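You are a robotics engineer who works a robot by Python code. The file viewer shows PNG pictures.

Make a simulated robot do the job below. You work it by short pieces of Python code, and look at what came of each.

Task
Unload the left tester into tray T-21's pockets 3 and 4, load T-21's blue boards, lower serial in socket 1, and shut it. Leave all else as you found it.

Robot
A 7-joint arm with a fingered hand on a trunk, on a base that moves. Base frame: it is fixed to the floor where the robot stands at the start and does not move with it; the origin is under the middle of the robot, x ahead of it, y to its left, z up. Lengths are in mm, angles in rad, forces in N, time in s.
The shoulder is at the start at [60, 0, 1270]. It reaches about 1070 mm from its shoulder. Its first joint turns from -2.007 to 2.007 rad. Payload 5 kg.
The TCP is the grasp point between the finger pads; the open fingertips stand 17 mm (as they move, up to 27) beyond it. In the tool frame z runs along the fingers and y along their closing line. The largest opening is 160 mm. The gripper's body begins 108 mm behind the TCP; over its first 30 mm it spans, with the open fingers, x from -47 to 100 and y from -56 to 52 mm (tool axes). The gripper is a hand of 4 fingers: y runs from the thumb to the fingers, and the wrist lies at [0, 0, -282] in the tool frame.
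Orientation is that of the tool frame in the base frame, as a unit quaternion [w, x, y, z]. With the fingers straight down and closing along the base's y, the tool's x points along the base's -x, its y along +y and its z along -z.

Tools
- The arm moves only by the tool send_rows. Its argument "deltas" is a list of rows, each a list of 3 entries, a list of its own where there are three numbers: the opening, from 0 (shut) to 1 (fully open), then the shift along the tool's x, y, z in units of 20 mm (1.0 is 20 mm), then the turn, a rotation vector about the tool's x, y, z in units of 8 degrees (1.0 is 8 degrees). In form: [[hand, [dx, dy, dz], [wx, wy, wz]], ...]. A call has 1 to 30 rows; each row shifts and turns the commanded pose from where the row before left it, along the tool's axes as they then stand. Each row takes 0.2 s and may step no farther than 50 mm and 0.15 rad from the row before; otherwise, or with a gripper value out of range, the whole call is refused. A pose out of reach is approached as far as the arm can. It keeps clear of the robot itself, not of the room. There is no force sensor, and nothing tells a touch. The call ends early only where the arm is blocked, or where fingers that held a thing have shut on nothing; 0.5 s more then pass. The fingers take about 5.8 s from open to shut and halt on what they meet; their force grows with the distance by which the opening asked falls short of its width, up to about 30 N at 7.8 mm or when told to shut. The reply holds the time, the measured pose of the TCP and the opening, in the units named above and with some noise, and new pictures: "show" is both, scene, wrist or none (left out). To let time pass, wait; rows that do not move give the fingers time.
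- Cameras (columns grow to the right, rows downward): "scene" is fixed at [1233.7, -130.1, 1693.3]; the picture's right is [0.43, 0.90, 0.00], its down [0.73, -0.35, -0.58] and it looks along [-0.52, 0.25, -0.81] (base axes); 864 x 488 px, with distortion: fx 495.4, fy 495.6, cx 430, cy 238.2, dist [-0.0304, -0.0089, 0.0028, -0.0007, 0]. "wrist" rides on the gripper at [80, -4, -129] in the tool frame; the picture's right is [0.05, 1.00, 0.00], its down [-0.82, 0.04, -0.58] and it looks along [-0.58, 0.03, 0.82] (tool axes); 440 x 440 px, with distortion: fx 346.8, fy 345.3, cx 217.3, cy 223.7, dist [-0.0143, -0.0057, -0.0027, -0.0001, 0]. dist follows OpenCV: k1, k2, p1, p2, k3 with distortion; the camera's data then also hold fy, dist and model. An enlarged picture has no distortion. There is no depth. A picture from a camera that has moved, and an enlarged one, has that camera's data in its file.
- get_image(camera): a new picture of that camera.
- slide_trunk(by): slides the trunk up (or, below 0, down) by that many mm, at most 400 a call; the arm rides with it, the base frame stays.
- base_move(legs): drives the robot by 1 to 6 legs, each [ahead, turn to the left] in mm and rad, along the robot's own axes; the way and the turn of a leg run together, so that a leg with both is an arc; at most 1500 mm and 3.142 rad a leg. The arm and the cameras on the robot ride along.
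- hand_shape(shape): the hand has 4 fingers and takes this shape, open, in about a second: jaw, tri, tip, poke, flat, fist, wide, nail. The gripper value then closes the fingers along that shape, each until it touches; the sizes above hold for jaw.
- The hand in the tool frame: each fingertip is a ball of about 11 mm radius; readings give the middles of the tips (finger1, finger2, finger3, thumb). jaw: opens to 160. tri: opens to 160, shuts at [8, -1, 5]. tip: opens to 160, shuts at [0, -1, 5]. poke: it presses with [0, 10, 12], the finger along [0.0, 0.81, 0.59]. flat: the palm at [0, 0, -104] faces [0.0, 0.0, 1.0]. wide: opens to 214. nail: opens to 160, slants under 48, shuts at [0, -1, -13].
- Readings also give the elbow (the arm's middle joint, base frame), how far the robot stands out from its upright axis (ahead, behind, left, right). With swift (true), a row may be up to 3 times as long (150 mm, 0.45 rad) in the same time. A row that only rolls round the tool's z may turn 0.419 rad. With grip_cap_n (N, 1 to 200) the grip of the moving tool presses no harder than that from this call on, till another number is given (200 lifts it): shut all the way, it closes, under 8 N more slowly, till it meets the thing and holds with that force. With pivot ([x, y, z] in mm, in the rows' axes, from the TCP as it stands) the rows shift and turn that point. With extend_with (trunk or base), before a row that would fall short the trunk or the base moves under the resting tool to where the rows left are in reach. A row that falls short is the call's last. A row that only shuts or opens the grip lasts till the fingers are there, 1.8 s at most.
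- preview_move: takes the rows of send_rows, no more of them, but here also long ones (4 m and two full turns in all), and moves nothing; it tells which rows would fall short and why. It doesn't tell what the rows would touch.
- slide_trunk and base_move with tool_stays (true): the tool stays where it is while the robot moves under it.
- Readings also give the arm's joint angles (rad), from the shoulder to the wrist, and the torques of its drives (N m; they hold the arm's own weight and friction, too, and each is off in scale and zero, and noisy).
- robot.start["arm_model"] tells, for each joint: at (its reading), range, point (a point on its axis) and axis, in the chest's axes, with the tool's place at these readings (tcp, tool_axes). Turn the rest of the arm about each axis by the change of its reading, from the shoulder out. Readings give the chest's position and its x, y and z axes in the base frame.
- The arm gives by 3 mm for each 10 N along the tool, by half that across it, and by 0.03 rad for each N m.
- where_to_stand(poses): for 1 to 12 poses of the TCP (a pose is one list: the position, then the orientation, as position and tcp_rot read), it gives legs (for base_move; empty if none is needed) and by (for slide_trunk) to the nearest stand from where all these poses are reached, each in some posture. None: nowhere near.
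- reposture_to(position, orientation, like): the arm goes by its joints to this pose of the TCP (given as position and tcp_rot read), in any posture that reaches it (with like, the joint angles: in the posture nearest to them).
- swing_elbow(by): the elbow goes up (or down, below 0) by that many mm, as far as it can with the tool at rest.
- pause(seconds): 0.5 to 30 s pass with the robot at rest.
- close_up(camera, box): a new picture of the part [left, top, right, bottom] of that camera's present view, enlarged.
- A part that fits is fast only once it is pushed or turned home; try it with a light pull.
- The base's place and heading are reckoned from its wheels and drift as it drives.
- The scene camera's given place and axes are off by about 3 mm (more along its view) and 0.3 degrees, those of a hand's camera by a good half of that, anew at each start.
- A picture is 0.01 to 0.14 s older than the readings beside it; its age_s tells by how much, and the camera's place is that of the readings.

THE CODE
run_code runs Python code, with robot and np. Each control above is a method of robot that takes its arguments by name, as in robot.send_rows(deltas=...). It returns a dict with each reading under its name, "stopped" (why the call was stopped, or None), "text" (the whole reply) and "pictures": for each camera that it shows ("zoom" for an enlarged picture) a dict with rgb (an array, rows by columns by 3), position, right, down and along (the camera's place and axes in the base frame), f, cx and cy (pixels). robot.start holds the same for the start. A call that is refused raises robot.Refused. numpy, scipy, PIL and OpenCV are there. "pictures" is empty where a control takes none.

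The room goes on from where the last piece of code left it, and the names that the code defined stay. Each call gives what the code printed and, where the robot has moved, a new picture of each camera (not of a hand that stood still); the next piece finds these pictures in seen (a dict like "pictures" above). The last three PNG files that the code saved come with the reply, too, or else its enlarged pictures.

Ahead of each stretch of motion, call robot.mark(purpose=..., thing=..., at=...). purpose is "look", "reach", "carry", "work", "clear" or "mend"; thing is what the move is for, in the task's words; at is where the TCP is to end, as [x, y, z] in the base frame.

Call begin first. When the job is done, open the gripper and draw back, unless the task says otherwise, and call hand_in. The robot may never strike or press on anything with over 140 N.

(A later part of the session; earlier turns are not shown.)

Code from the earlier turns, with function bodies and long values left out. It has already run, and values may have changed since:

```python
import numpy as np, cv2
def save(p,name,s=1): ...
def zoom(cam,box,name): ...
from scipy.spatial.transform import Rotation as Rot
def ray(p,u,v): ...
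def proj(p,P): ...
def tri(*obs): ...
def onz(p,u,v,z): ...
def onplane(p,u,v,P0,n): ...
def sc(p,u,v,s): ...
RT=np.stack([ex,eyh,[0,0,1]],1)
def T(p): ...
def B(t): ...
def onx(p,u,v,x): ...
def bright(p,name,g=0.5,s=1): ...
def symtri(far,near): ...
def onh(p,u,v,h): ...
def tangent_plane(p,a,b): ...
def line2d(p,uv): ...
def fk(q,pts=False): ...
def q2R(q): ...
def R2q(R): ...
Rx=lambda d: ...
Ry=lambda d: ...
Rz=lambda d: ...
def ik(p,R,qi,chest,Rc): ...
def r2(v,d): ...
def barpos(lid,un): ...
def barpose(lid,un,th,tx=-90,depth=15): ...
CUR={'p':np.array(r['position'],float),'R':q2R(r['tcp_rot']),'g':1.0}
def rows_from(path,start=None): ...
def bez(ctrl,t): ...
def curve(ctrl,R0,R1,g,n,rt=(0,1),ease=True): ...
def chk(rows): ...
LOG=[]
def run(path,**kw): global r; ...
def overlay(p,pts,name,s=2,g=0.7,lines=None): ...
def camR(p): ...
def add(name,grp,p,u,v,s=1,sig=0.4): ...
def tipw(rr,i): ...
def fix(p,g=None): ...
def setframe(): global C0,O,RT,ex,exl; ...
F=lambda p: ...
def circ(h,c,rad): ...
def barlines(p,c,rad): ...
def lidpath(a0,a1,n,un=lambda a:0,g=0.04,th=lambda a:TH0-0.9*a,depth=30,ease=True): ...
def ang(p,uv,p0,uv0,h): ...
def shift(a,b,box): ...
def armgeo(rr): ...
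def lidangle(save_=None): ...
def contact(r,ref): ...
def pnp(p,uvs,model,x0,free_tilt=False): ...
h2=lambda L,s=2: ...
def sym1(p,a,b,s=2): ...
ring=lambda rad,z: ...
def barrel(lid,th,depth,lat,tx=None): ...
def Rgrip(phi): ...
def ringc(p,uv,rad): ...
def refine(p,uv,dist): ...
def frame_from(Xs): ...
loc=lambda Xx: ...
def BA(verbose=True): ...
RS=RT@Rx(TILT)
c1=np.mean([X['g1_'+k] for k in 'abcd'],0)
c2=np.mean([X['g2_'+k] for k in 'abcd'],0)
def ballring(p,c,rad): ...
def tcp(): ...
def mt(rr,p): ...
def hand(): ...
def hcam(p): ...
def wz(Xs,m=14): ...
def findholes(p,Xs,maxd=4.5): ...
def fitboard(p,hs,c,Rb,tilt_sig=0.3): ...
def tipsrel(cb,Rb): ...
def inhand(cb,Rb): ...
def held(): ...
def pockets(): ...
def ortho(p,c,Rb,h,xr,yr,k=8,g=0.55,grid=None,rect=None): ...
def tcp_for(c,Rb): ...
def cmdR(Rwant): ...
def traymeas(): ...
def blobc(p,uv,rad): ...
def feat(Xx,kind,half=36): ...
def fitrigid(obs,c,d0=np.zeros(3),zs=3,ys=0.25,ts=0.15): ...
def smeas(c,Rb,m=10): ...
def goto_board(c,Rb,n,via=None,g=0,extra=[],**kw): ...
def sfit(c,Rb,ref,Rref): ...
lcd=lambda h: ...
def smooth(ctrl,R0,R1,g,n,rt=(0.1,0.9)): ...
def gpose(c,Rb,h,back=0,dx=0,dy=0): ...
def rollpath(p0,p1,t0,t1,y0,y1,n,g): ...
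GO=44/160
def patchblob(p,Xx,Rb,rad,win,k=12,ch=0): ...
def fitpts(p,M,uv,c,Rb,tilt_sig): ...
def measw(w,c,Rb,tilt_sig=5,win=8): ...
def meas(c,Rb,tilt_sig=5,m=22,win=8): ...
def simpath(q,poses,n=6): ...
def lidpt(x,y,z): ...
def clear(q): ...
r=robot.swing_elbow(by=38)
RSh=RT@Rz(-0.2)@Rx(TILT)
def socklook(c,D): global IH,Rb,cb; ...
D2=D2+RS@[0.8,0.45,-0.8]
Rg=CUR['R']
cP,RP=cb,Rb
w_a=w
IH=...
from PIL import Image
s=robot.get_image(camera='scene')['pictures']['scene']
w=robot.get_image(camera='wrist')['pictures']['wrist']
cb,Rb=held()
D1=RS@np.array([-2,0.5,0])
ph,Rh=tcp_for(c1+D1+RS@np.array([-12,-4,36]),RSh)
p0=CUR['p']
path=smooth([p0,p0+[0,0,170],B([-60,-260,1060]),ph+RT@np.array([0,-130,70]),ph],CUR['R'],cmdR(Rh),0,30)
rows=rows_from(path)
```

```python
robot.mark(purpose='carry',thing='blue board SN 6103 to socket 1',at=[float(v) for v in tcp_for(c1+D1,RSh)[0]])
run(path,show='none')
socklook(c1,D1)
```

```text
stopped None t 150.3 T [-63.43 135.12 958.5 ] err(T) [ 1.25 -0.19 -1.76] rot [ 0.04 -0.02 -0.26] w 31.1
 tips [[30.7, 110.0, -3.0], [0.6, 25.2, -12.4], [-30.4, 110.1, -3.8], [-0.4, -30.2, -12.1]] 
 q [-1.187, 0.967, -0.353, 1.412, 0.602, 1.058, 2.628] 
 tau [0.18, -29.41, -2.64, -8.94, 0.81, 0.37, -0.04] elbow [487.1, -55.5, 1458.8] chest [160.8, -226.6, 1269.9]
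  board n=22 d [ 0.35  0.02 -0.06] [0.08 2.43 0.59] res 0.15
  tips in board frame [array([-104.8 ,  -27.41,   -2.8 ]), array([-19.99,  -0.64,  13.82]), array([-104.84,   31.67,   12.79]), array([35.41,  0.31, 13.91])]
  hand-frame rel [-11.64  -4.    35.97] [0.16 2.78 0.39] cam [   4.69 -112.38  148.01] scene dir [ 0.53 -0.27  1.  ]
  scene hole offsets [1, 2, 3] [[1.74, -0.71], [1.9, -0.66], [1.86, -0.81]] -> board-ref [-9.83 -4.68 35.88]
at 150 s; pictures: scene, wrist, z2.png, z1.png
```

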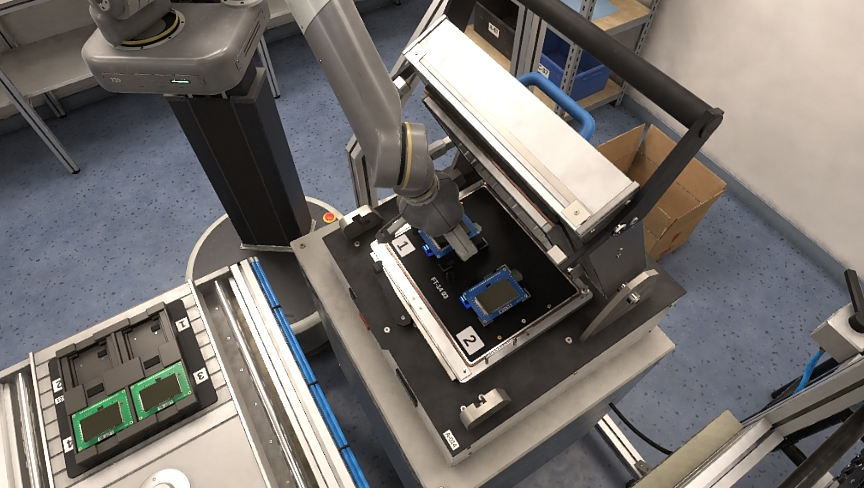

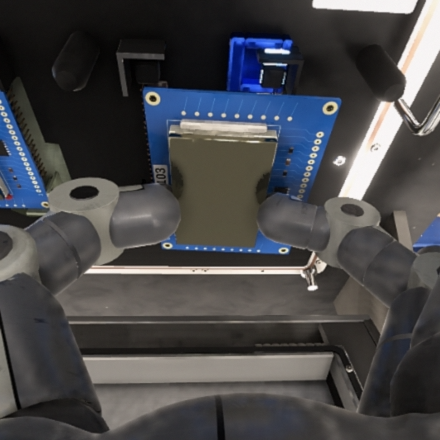

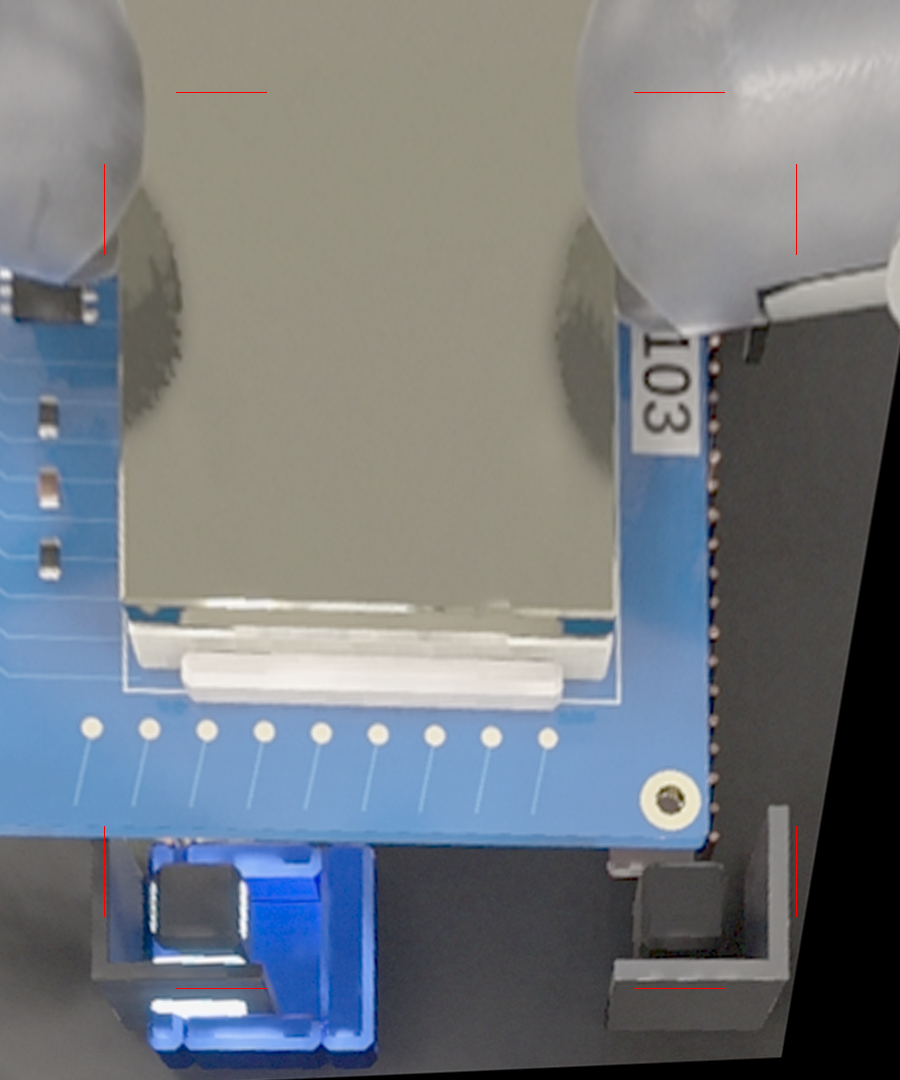

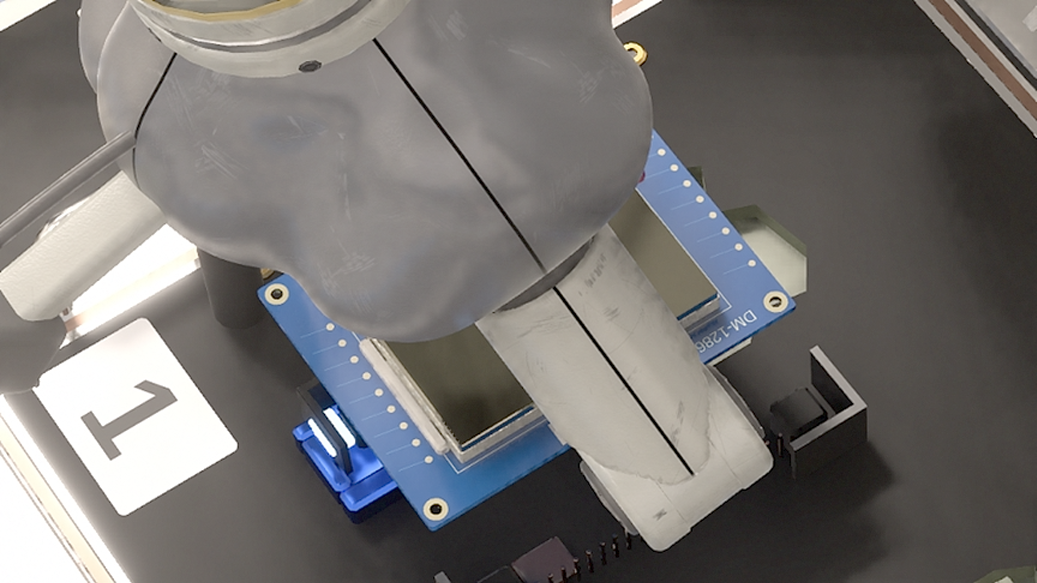

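```python
D1=RS@np.array([-3.0,1.6,0])
p,R=tcp_for(c1+D1+RS@np.array([-1,0,8]),RSh)
pv,_=tcp_for(c1+D1+RS@np.array([-13,0,10]),RSh)
run(curve([CUR['p'],pv,p],CUR['R'],cmdR(R),0,9),show='none')
socklook(c1,D1)
z=robot.close_up(camera='scene',box=[365,195,495,285])['pictures']['zoom'];overlay(z,[],'z3.png',1.2,0.6)
```

```text
stopped None t 152.6 T [-55.87 143.08 934.2 ] err(T) [-0.79 -0.83  0.77] rot [-0.22  0.83 -0.12] w 31.1
 tips [[29.6, 113.7, -6.9], [0.0, 26.7, -11.9], [-30.1, 103.8, 1.1], [-0.9, -28.6, -13.5]] 
 q [-1.194, 1.014, -0.344, 1.393, 0.649, 0.986, 2.637] 
 tau [0.68, -28.68, -3.43, -8.98, 0.93, -0.85, -0.31] elbow [491.1, -46.5, 1443.1] chest [160.7, -227.5, 1271.0]
  board n=22 d [-0.18 -0.01  0.03] [-0.   -0.42 -0.11] res 0.16
  tips in board frame [array([-108.27,  -27.49,    2.01]), array([-21.22,   0.03,  13.61]), array([-98.35,  32.37,   8.67]), array([34.09,  0.53, 15.11])]
  hand-frame rel [-1.2  -0.02  8.12] [-0.27  0.45 -0.08] cam [  10.89 -107.64  121.41] scene dir [ 0.53 -0.27  1.  ]
  scene hole offsets [1, 2, 3] [[-2.85, 0.01], [-2.5, -0.15], [-2.73, -0.44]] -> board-ref [-3.9  -0.2   8.14]
at 153 s; pictures: scene, wrist, z2.png, z1.png, z3.png
```

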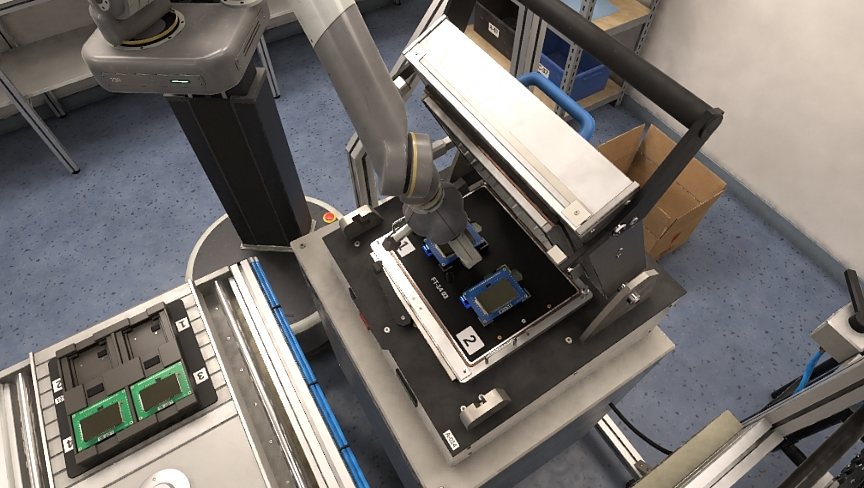

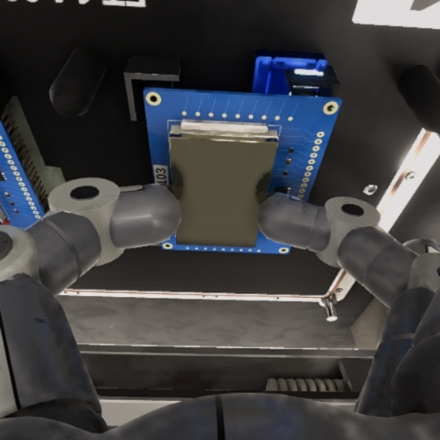

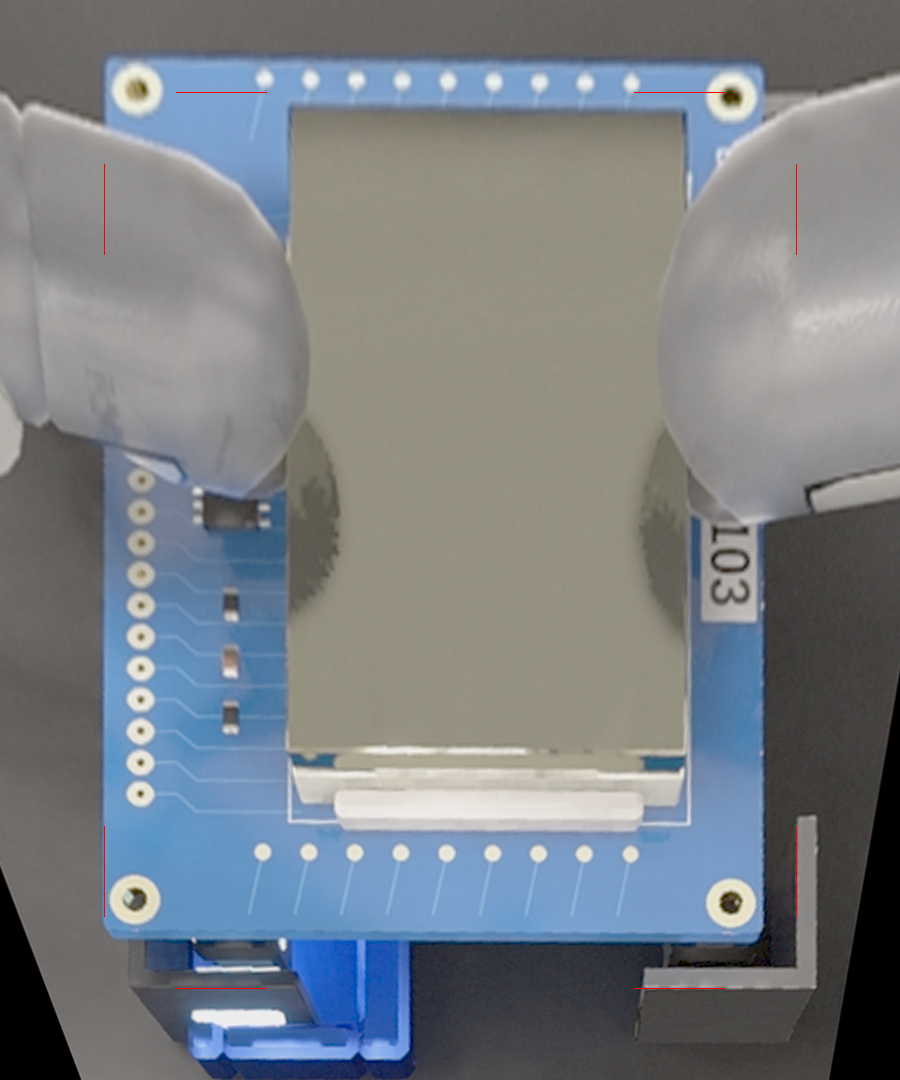

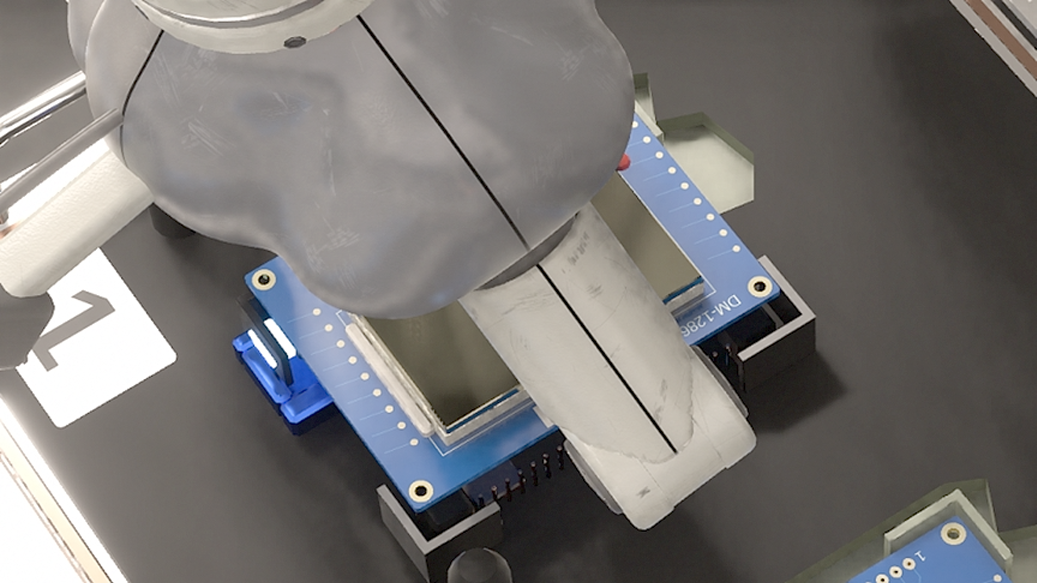

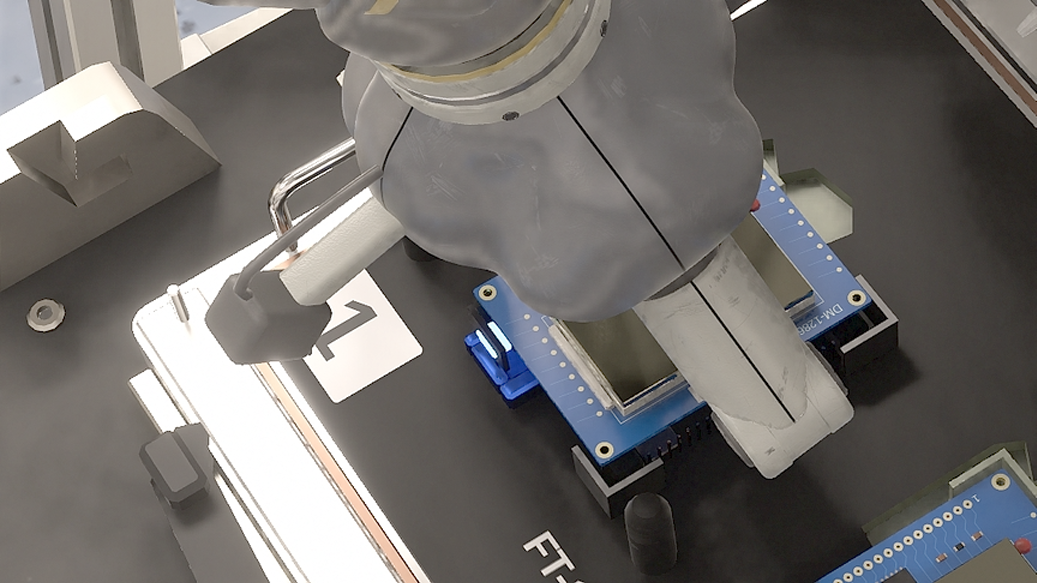

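```python
for l in LOG[-14:]: print(l['time_s'],np.round(T(l['position'])),l['fingertips'],l['joint torques'])
contact(r,np.array(LOG[-2]['joint torques']))
z=robot.close_up(camera='wrist',box=[300,130,440,330])['pictures']['zoom'];overlay(z,[],'z1.png',1.2,0.6)
z=robot.close_up(camera='scene',box=[415,225,475,275])['pictures']['zoom'];overlay(z,[],'z2.png',1.2,0.6)
```

```text
120.5 [-241. -432.  826.] [[30.1, 117.1, -9.5], [-0.1, 26.5, -11.6], [-30.1, 116.5, -8.2], [0.1, -28.5, -13.5]] [0.02, -24.2, -3.54, -5.25, -0.03, 0.41, -0.02]
122.0 [-240. -434.  839.] [[30.3, 102.1, 0.7], [0.1, 26.9, -10.8], [-30.1, 106.0, -0.6], [0.0, -27.8, -14.4]] [-0.03, -24.86, -3.5, -5.41, -0.11, 0.59, -0.01]
123.2 [-240. -433.  842.] [[29.6, 102.8, 1.0], [0.4, 25.4, -10.9], [-29.4, 103.1, 0.7], [-0.3, -28.6, -14.1]] [-0.86, -25.18, -3.81, -4.91, -0.04, 0.48, 0.0]
129.7 [ 78. 134. 949.] [[30.5, 105.3, -1.3], [-0.2, 25.4, -11.9], [-30.2, 106.1, -1.2], [-0.1, -29.4, -13.2]] [-0.09, -34.38, -0.75, -10.45, 1.04, 0.41, 0.09]
131.0 [ 79. 142. 934.] [[30.4, 107.2, -1.8], [-0.2, 25.4, -11.9], [-30.2, 106.1, -1.2], [-0.1, -29.4, -13.2]] [-0.14, -34.62, -2.21, -10.22, 0.65, 0.34, 0.0]
131.6 [ 75. 144. 932.] [[30.4, 107.2, -1.8], [-0.2, 25.4, -11.9], [-30.2, 106.1, -1.2], [-0.1, -29.4, -13.2]] [-0.22, -33.2, -1.53, -10.25, 0.75, 0.18, 0.04]
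132.7 [ 76. 146. 927.] [[29.9, 110.4, -3.7], [-0.2, 25.4, -11.9], [-29.8, 105.1, -1.3], [-0.1, -29.4, -13.2]] [0.11, -31.88, -2.22, -8.89, 0.27, -0.15, -0.24]
134.8 [ 77. 130. 953.] [[29.8, 125.3, -14.8], [-0.2, 32.8, -10.8], [-30.3, 124.6, -14.6], [-0.5, -34.6, -14.5]] [0.64, -33.42, -2.42, -9.8, 0.79, 0.39, 0.09]
140.0 [-244. -535.  838.] [[29.8, 125.3, -14.8], [-0.2, 32.8, -10.8], [-30.3, 124.6, -14.6], [-0.5, -34.6, -14.5]] [-0.63, -27.75, -4.23, -5.99, 0.08, 0.52, 0.02]
141.0 [-244. -536.  826.] [[29.8, 125.3, -14.8], [-0.2, 32.8, -10.8], [-30.3, 124.6, -14.6], [-0.5, -34.6, -14.5]] [0.49, -27.61, -3.96, -5.53, 0.13, 0.37, -0.13]
142.3 [-244. -536.  827.] [[30.4, 111.4, -5.4], [0.1, 26.3, -13.0], [-29.3, 112.6, -5.3], [0.0, -29.9, -14.3]] [-0.31, -27.07, -4.04, -5.85, 0.15, 0.31, -0.01]
143.8 [-242. -537.  836.] [[29.5, 109.5, -4.3], [0.1, 25.6, -12.5], [-30.3, 108.8, -3.6], [0.5, -29.3, -14.0]] [-0.25, -27.7, -4.22, -6.66, 0.01, 0.58, -0.02]
150.3 [-63. 135. 958.] [[30.7, 110.0, -3.0], [0.6, 25.2, -12.4], [-30.4, 110.1, -3.8], [-0.4, -30.2, -12.1]] [0.18, -29.41, -2.64, -8.94, 0.81, 0.37, -0.04]
152.6 [-56. 143. 934.] [[29.6, 113.7, -6.9], [0.0, 26.7, -11.9], [-30.1, 103.8, 1.1], [-0.9, -28.6, -13.5]] [0.68, -28.68, -3.43, -8.98, 0.93, -0.85, -0.31]
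[ 0.5   0.73 -0.79 -0.04  0.12 -1.22 -0.27]
fore 0.2 [-296.29    3.22 1394.85] F(T) [-2.79  0.43  1.03] 3 res [ 0.18 -0.05  0.66 -0.   -0.12  1.22  0.27]
fore 0.4 [-235.16   12.45 1345.62] F(T) [-2.55  0.54  1.14] 3 res [ 0.23 -0.07  0.58 -0.   -0.12  1.22  0.27]
fore 0.6 [-174.04   21.69 1296.39] F(T) [-2.43  0.52  1.18] 3 res [ 0.25 -0.08  0.52 -0.   -0.12  1.22  0.27]
fore 0.8 [-112.91   30.92 1247.15] F(T) [-2.35  0.48  1.2 ] 3 res [ 0.27 -0.08  0.47 -0.   -0.12  1.22  0.27]
fore 1 [ -51.79   40.16 1197.92] F(T) [-2.28  0.42  1.22] 3 res [ 0.27 -0.08  0.43 -0.   -0.12  1.22  0.27]
hand 0.3 [ -53.01   71.04 1118.8 ] F(T) [-3.03  0.08  1.82] 4 res [ 0.32  0.07  0.31 -0.21 -0.12  1.    0.27]
hand 0.63 [ -54.36  105.   1031.78] F(T) [-2.99 -0.09  2.23] 4 res [ 0.31  0.14  0.2  -0.29 -0.11  0.76  0.27]
hand 1 [-55.87 143.08 934.2 ] F(T) [-2.65 -0.17  2.45] 4 res [ 0.27  0.16  0.12 -0.3  -0.13  0.56  0.27]
at 153 s; pictures: z1.png, z2.png
```

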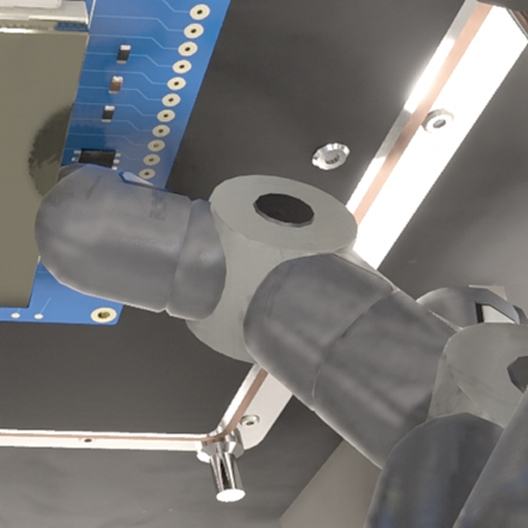

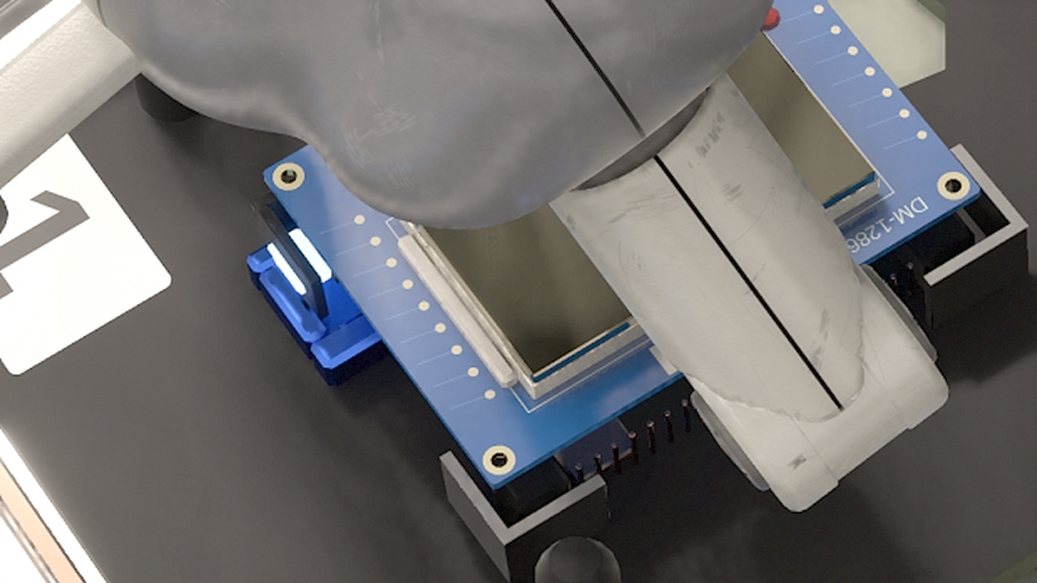

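```python
D1=D1+RS@np.array([2.65,0.1,0])
dp=(c1+D1+RS@np.array([0.1,0,6.3]))-cb
print(RS.T@dp)
run(curve([CUR['p'],CUR['p']+dp],CUR['R'],CUR['R'],0,3),show='none')
socklook(c1,D1)
```

```text
[ 3.96  0.12 -1.82]
stopped None t 153.7 T [-51.4  144.53 933.  ] err(T) [-0.28  0.26  1.36] rot [-0.17  0.61 -0.25] w 31.1
 tips [[30.1, 117.7, -9.8], [0.0, 26.7, -11.9], [-30.1, 103.8, 1.1], [-0.9, -28.6, -13.5]] 
 q [-1.192, 1.021, -0.342, 1.384, 0.653, 0.983, 2.637] 
 tau [1.58, -30.56, -4.53, -9.89, 0.83, -0.86, -0.35] elbow [489.7, -48.6, 1440.2] chest [160.7, -227.4, 1271.0]
  board n=22 d [-0.01 -0.01  0.  ] [-0.    0.01  0.  ] res 0.14
  tips in board frame [array([-112.25,  -28.66,    4.7 ]), array([-21.21,   0.04,  13.6 ]), array([-98.34,  32.39,   8.66]), array([34.1 ,  0.53, 15.11])]
  hand-frame rel [0.1  0.01 6.28] [-0.22  0.22 -0.17] cam [  11.54 -107.72  119.52] scene dir [ 0.53 -0.27  1.  ]
  scene hole offsets [1, 2, 3] [[-0.92, 0.52], [-0.54, 0.34], [-0.75, 0.05]] -> board-ref [-0.64  0.31  6.28]
at 154 s; pictures: scene, wrist, z2.png, z1.png
```

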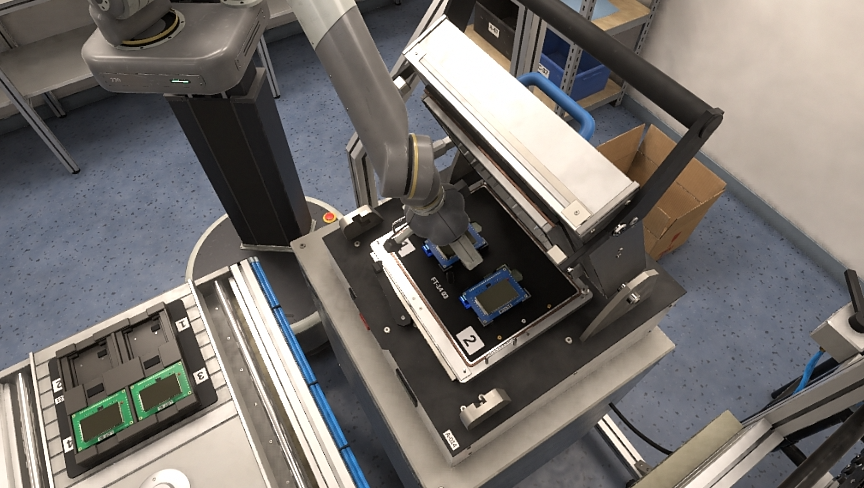

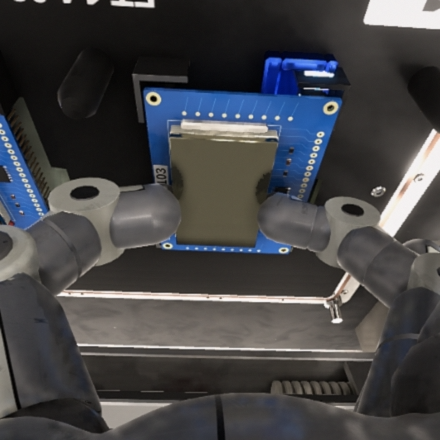

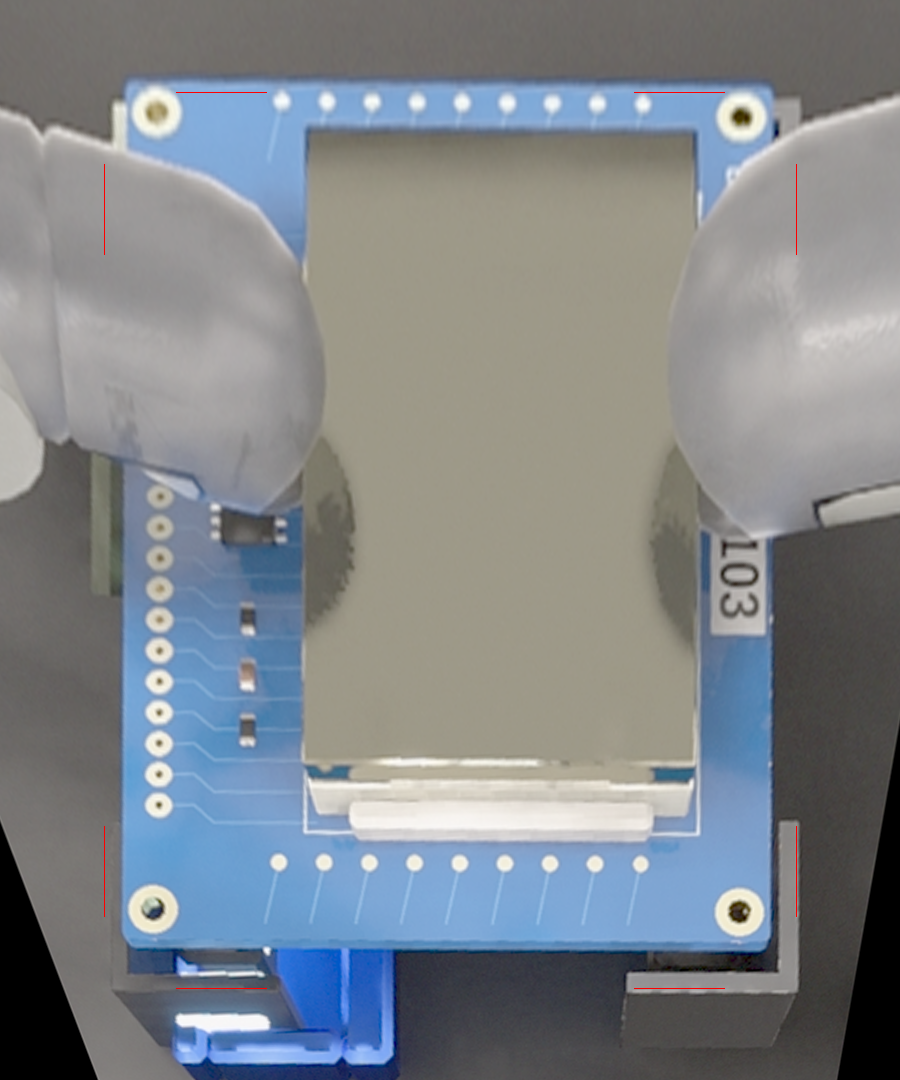

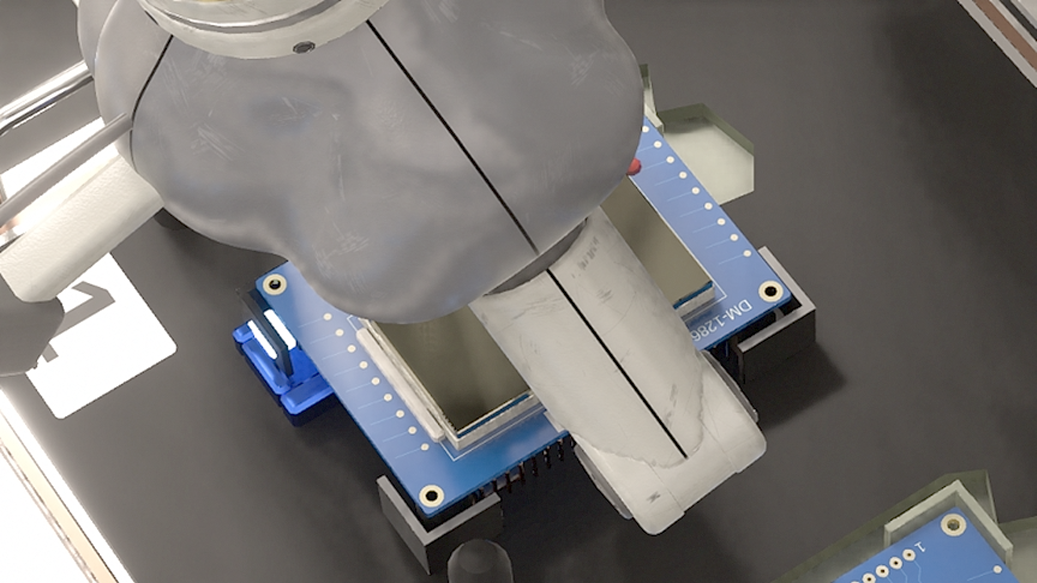

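```python
D1=D1+RS@np.array([0.6,-0.45,0])
dp=(c1+D1+RS@np.array([0.1,0,0.0]))-cb
d=RS.T@dp;print(d)
run(curve([CUR['p'],CUR['p']+RS@np.array([d[0],d[1],-0.5]),CUR['p']+dp],CUR['R'],CUR['R'],0,4),show='none')
socklook(c1,D1)
```

```text
[ 0.6  -0.46 -6.28]
stopped None t 154.8 T [-50.6  143.44 928.3 ] err(T) [-0.09 -1.2   2.94] rot [-0.16  0.67 -0.56] w 30.3
 tips [[29.7, 120.4, -12.8], [0.5, 26.0, -11.7], [-30.1, 103.8, 1.1], [-0.5, -29.3, -13.9]] 
 q [-1.189, 1.035, -0.342, 1.368, 0.654, 0.986, 2.642] 
 tau [0.07, -26.64, -3.6, -7.56, 0.07, -0.7, -0.34] elbow [495.9, -47.7, 1436.7] chest [160.7, -227.5, 1271.1]
  board n=22 d [-0.32  0.34 -0.49] [ 1.88 -2.4  -0.59] res 0.15
  tips in board frame [array([-113.84,  -30.15,   13.96]), array([-19.59,  -0.47,  14.62]), array([-97.89,  31.39,  12.2 ]), array([35.75,  0.57, 14.4 ])]
  hand-frame rel [-0.24  0.37 -0.49] [ 1.65 -2.17 -1.08] cam [  10.95 -107.77  113.23] scene dir [ 0.53 -0.27  1.  ]
  scene hole offsets [1, 2] [[0.32, 0.47], [0.75, 0.13]] -> board-ref [ 0.31  0.66 -0.46]
at 155 s; pictures: scene, wrist, z2.png, z1.png
```

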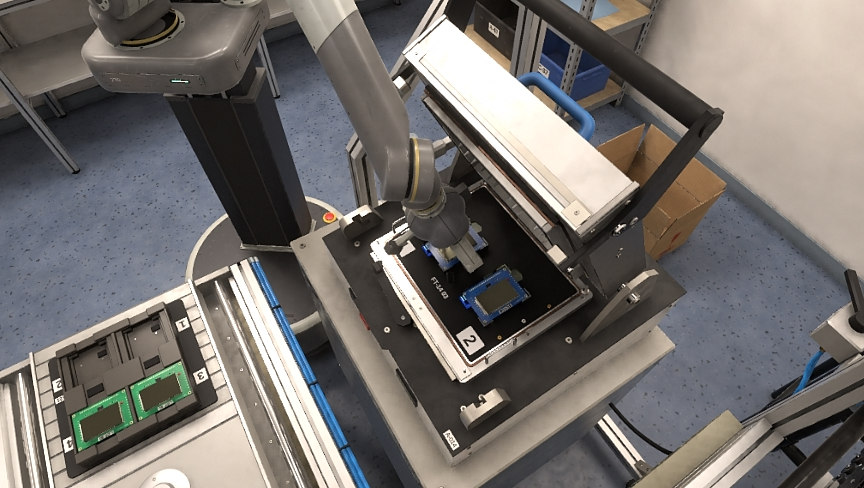

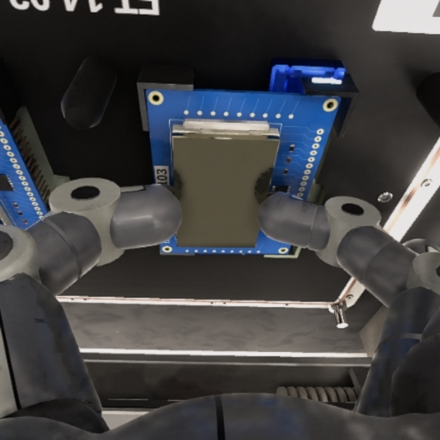

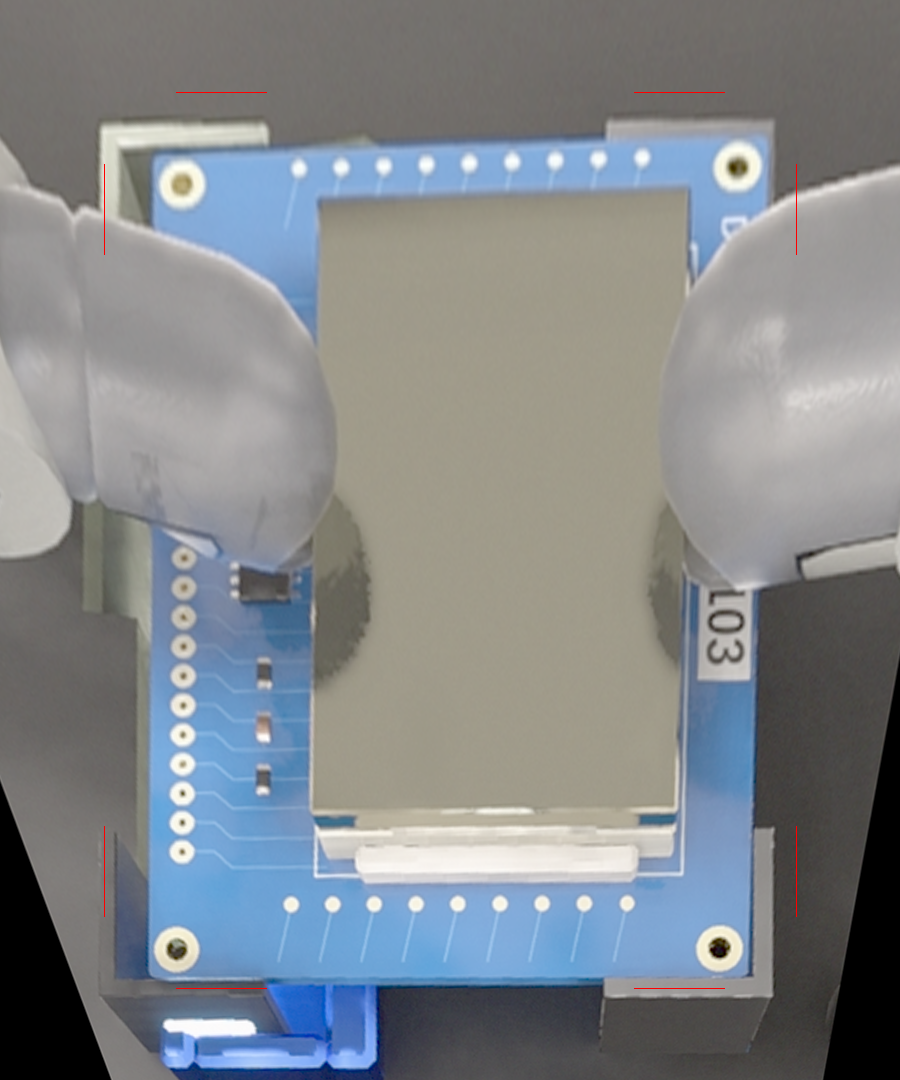

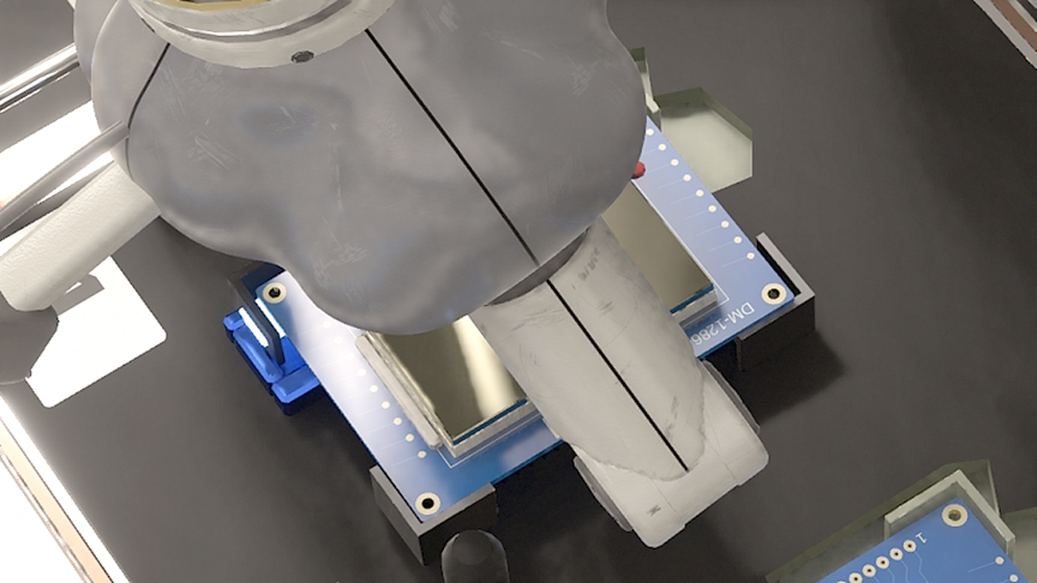

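```python
D1=D1+RS@np.array([-1.76,0.68,-2.8])
Rn=RS@Rz(1.1)@RS.T
p0=CUR['p'];pr=cb+Rn@(p0-cb)
p1=pr+RS@np.array([-1.6,0.1,0.2]);p2=p1+RS@np.array([0,0,-1.6])
R1=Rn@CUR['R']
run(curve([p0,p1],CUR['R'],R1,0,2)+[(p1,R1,0),((p1+p2)/2,R1,0),(p2,R1,0)],show='none')
socklook(c1,D1)
_=sfit(c2,RS,c2,RS)
```

```text
stopped None t 156.0 T [-51.45 144.94 926.5 ] err(T) [ 0.71 -0.09  2.5 ] rot [-0.06  0.83 -0.49] w 30.2
 tips [[29.7, 120.4, -12.8], [0.5, 26.0, -11.7], [-30.1, 103.8, 1.1], [-0.9, -28.7, -13.3]] 
 q [-1.185, 1.037, -0.335, 1.368, 0.653, 0.988, 2.625] 
 tau [0.94, -26.18, -3.59, -8.62, 0.06, -0.66, -0.44] elbow [496.8, -47.8, 1435.7] chest [160.7, -227.5, 1271.1]
  board n=22 d [ 0.   -0.21  0.11] [-2.02  0.69  0.11] res 0.15
  tips in board frame [array([-114.06,  -30.16,   11.42]), array([-19.76,  -0.73,  14.25]), array([-97.98,  31.37,  12.01]), array([34.96,  0.73, 14.27])]
  hand-frame rel [-0.08 -0.42  1.03] [-0.23 -1.29  0.16] cam [  13.63 -108.33  114.39] scene dir [ 0.53 -0.27  1.  ]
  scene hole offsets [1, 2, 3] [[0.23, 0.78], [0.45, 0.78], [0.36, 0.84]] -> board-ref [0.26 0.38 1.04]
  scene hole offsets [0, 1, 2, 3] [[0.07, 0.57], [0.08, 0.01], [-0.85, 0.02], [-0.9, 0.6]] -> board-ref [-0.4  0.3 -0. ]
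at 156 s; pictures: scene, wrist, z2.png, z1.png
```

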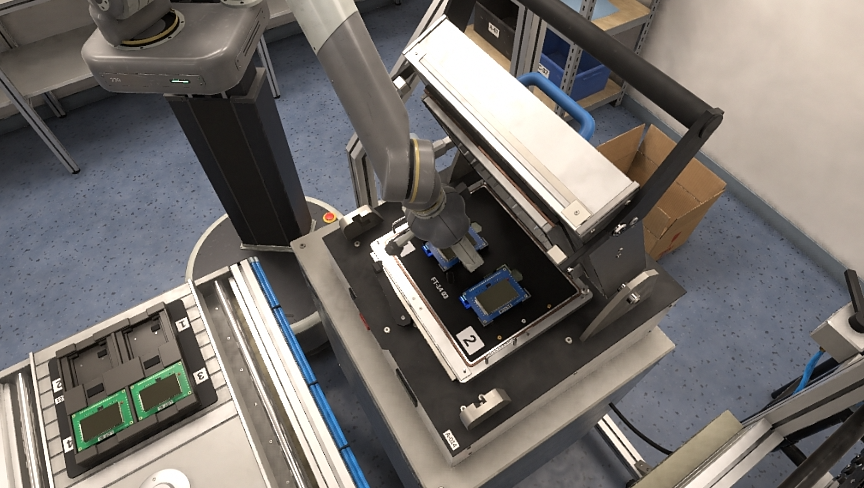

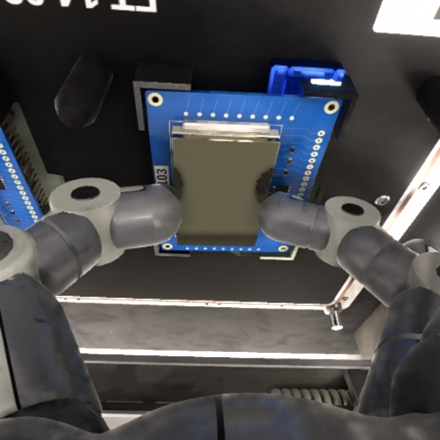

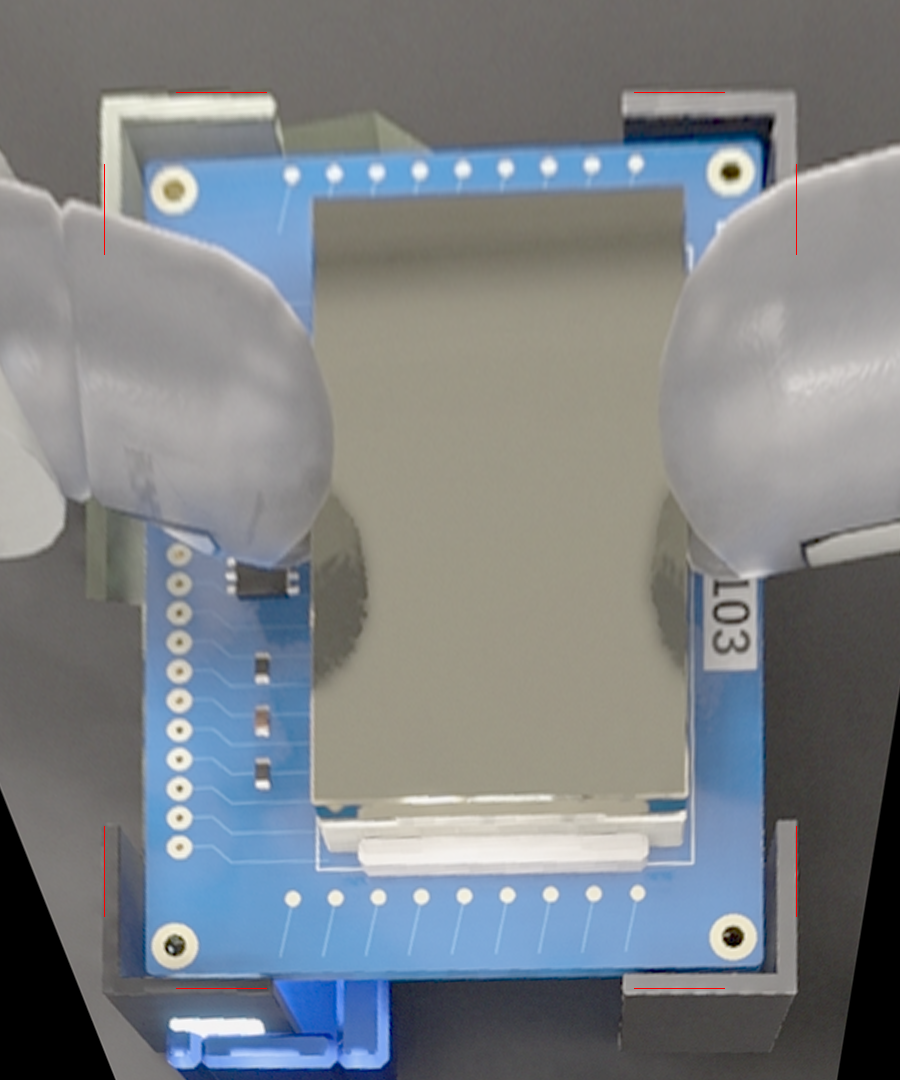

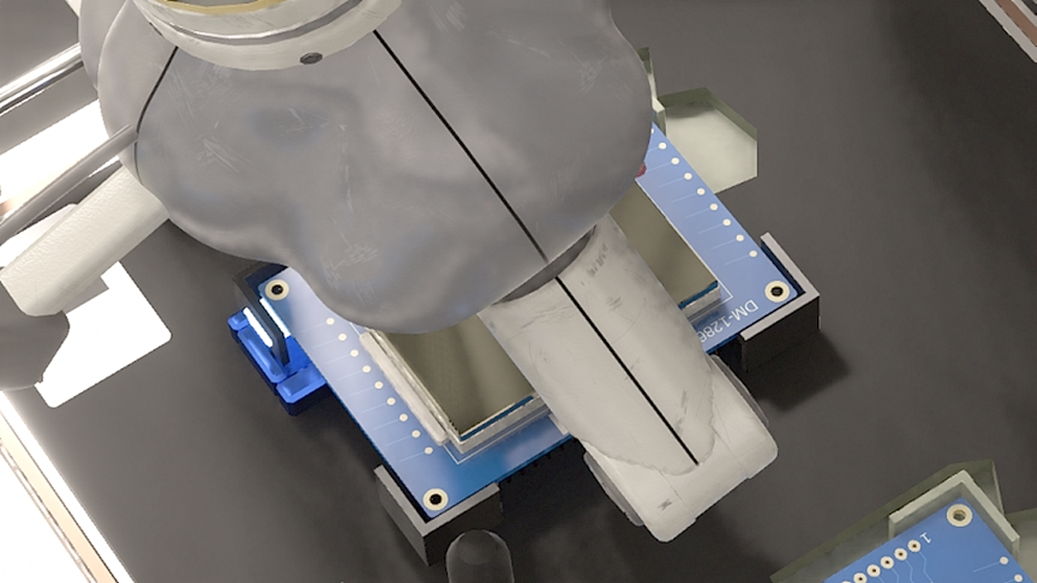

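```python
p0=CUR['p'].copy();Rg=CUR['R']
p1=p0+RS@np.array([-1,-8,32])
robot.mark(purpose='clear',thing='blue board SN 6103 in socket 1',at=[float(v) for v in p1])
run([(p0,Rg,GO)]+curve([p0,p0+RS@np.array([-0.5,0,18]),p1],Rg,Rg,GO,5),grip_cap_n=200,show='none')
cb,Rb,w=meas(c1+D1+RS@np.array([0,0,2]),RSh)
print(RSh.T@(cb-c1),np.degrees(Rot.from_matrix(RSh.T@Rb).as_rotvec()))
wf=hcam(robot.close_up(camera='wrist',box=[100,10,370,280])['pictures']['zoom'])
save(ortho(wf,cb,Rb,3,(-50,50),(-60,60),9,g=0.45,rect=[(0,0,38.5,49.8)]),'z2.png')
z=sfit(c1,RS,c1,RS);overlay(z,[],'z1.png',1.2,0.6)
```

```text
stopped None t 158.4 T [-50.68 131.09 953.7 ] err(T) [ 2.49 -1.84 -0.98] rot [ 0.13 -0.17 -0.02] w 41.6
 tips [[30.4, 123.9, -13.5], [-0.2, 32.2, -11.0], [-29.7, 124.2, -14.8], [-0.9, -35.5, -14.7]] 
 q [-1.178, 0.97, -0.344, 1.422, 0.639, 0.993, 2.599] 
 tau [-0.26, -28.94, -2.73, -8.95, 0.6, 0.54, 0.11] elbow [488.7, -57.2, 1459.1] chest [161.5, -226.9, 1270.2]
  board n=21 d [-0.7   0.1   1.58] [-0.27  0.02  0.59] res 0.1
[-2.22  2.03  0.78] [-0.27  0.02  0.59]
  scene hole offsets [0, 1, 2, 3] [[0.51, -0.43], [0.52, 0.06], [0.91, 0.15], [0.98, -0.31]] -> board-ref [ 0.73 -0.13 -0.  ]
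at 158 s; pictures: scene, wrist, z2.png, z1.png
```

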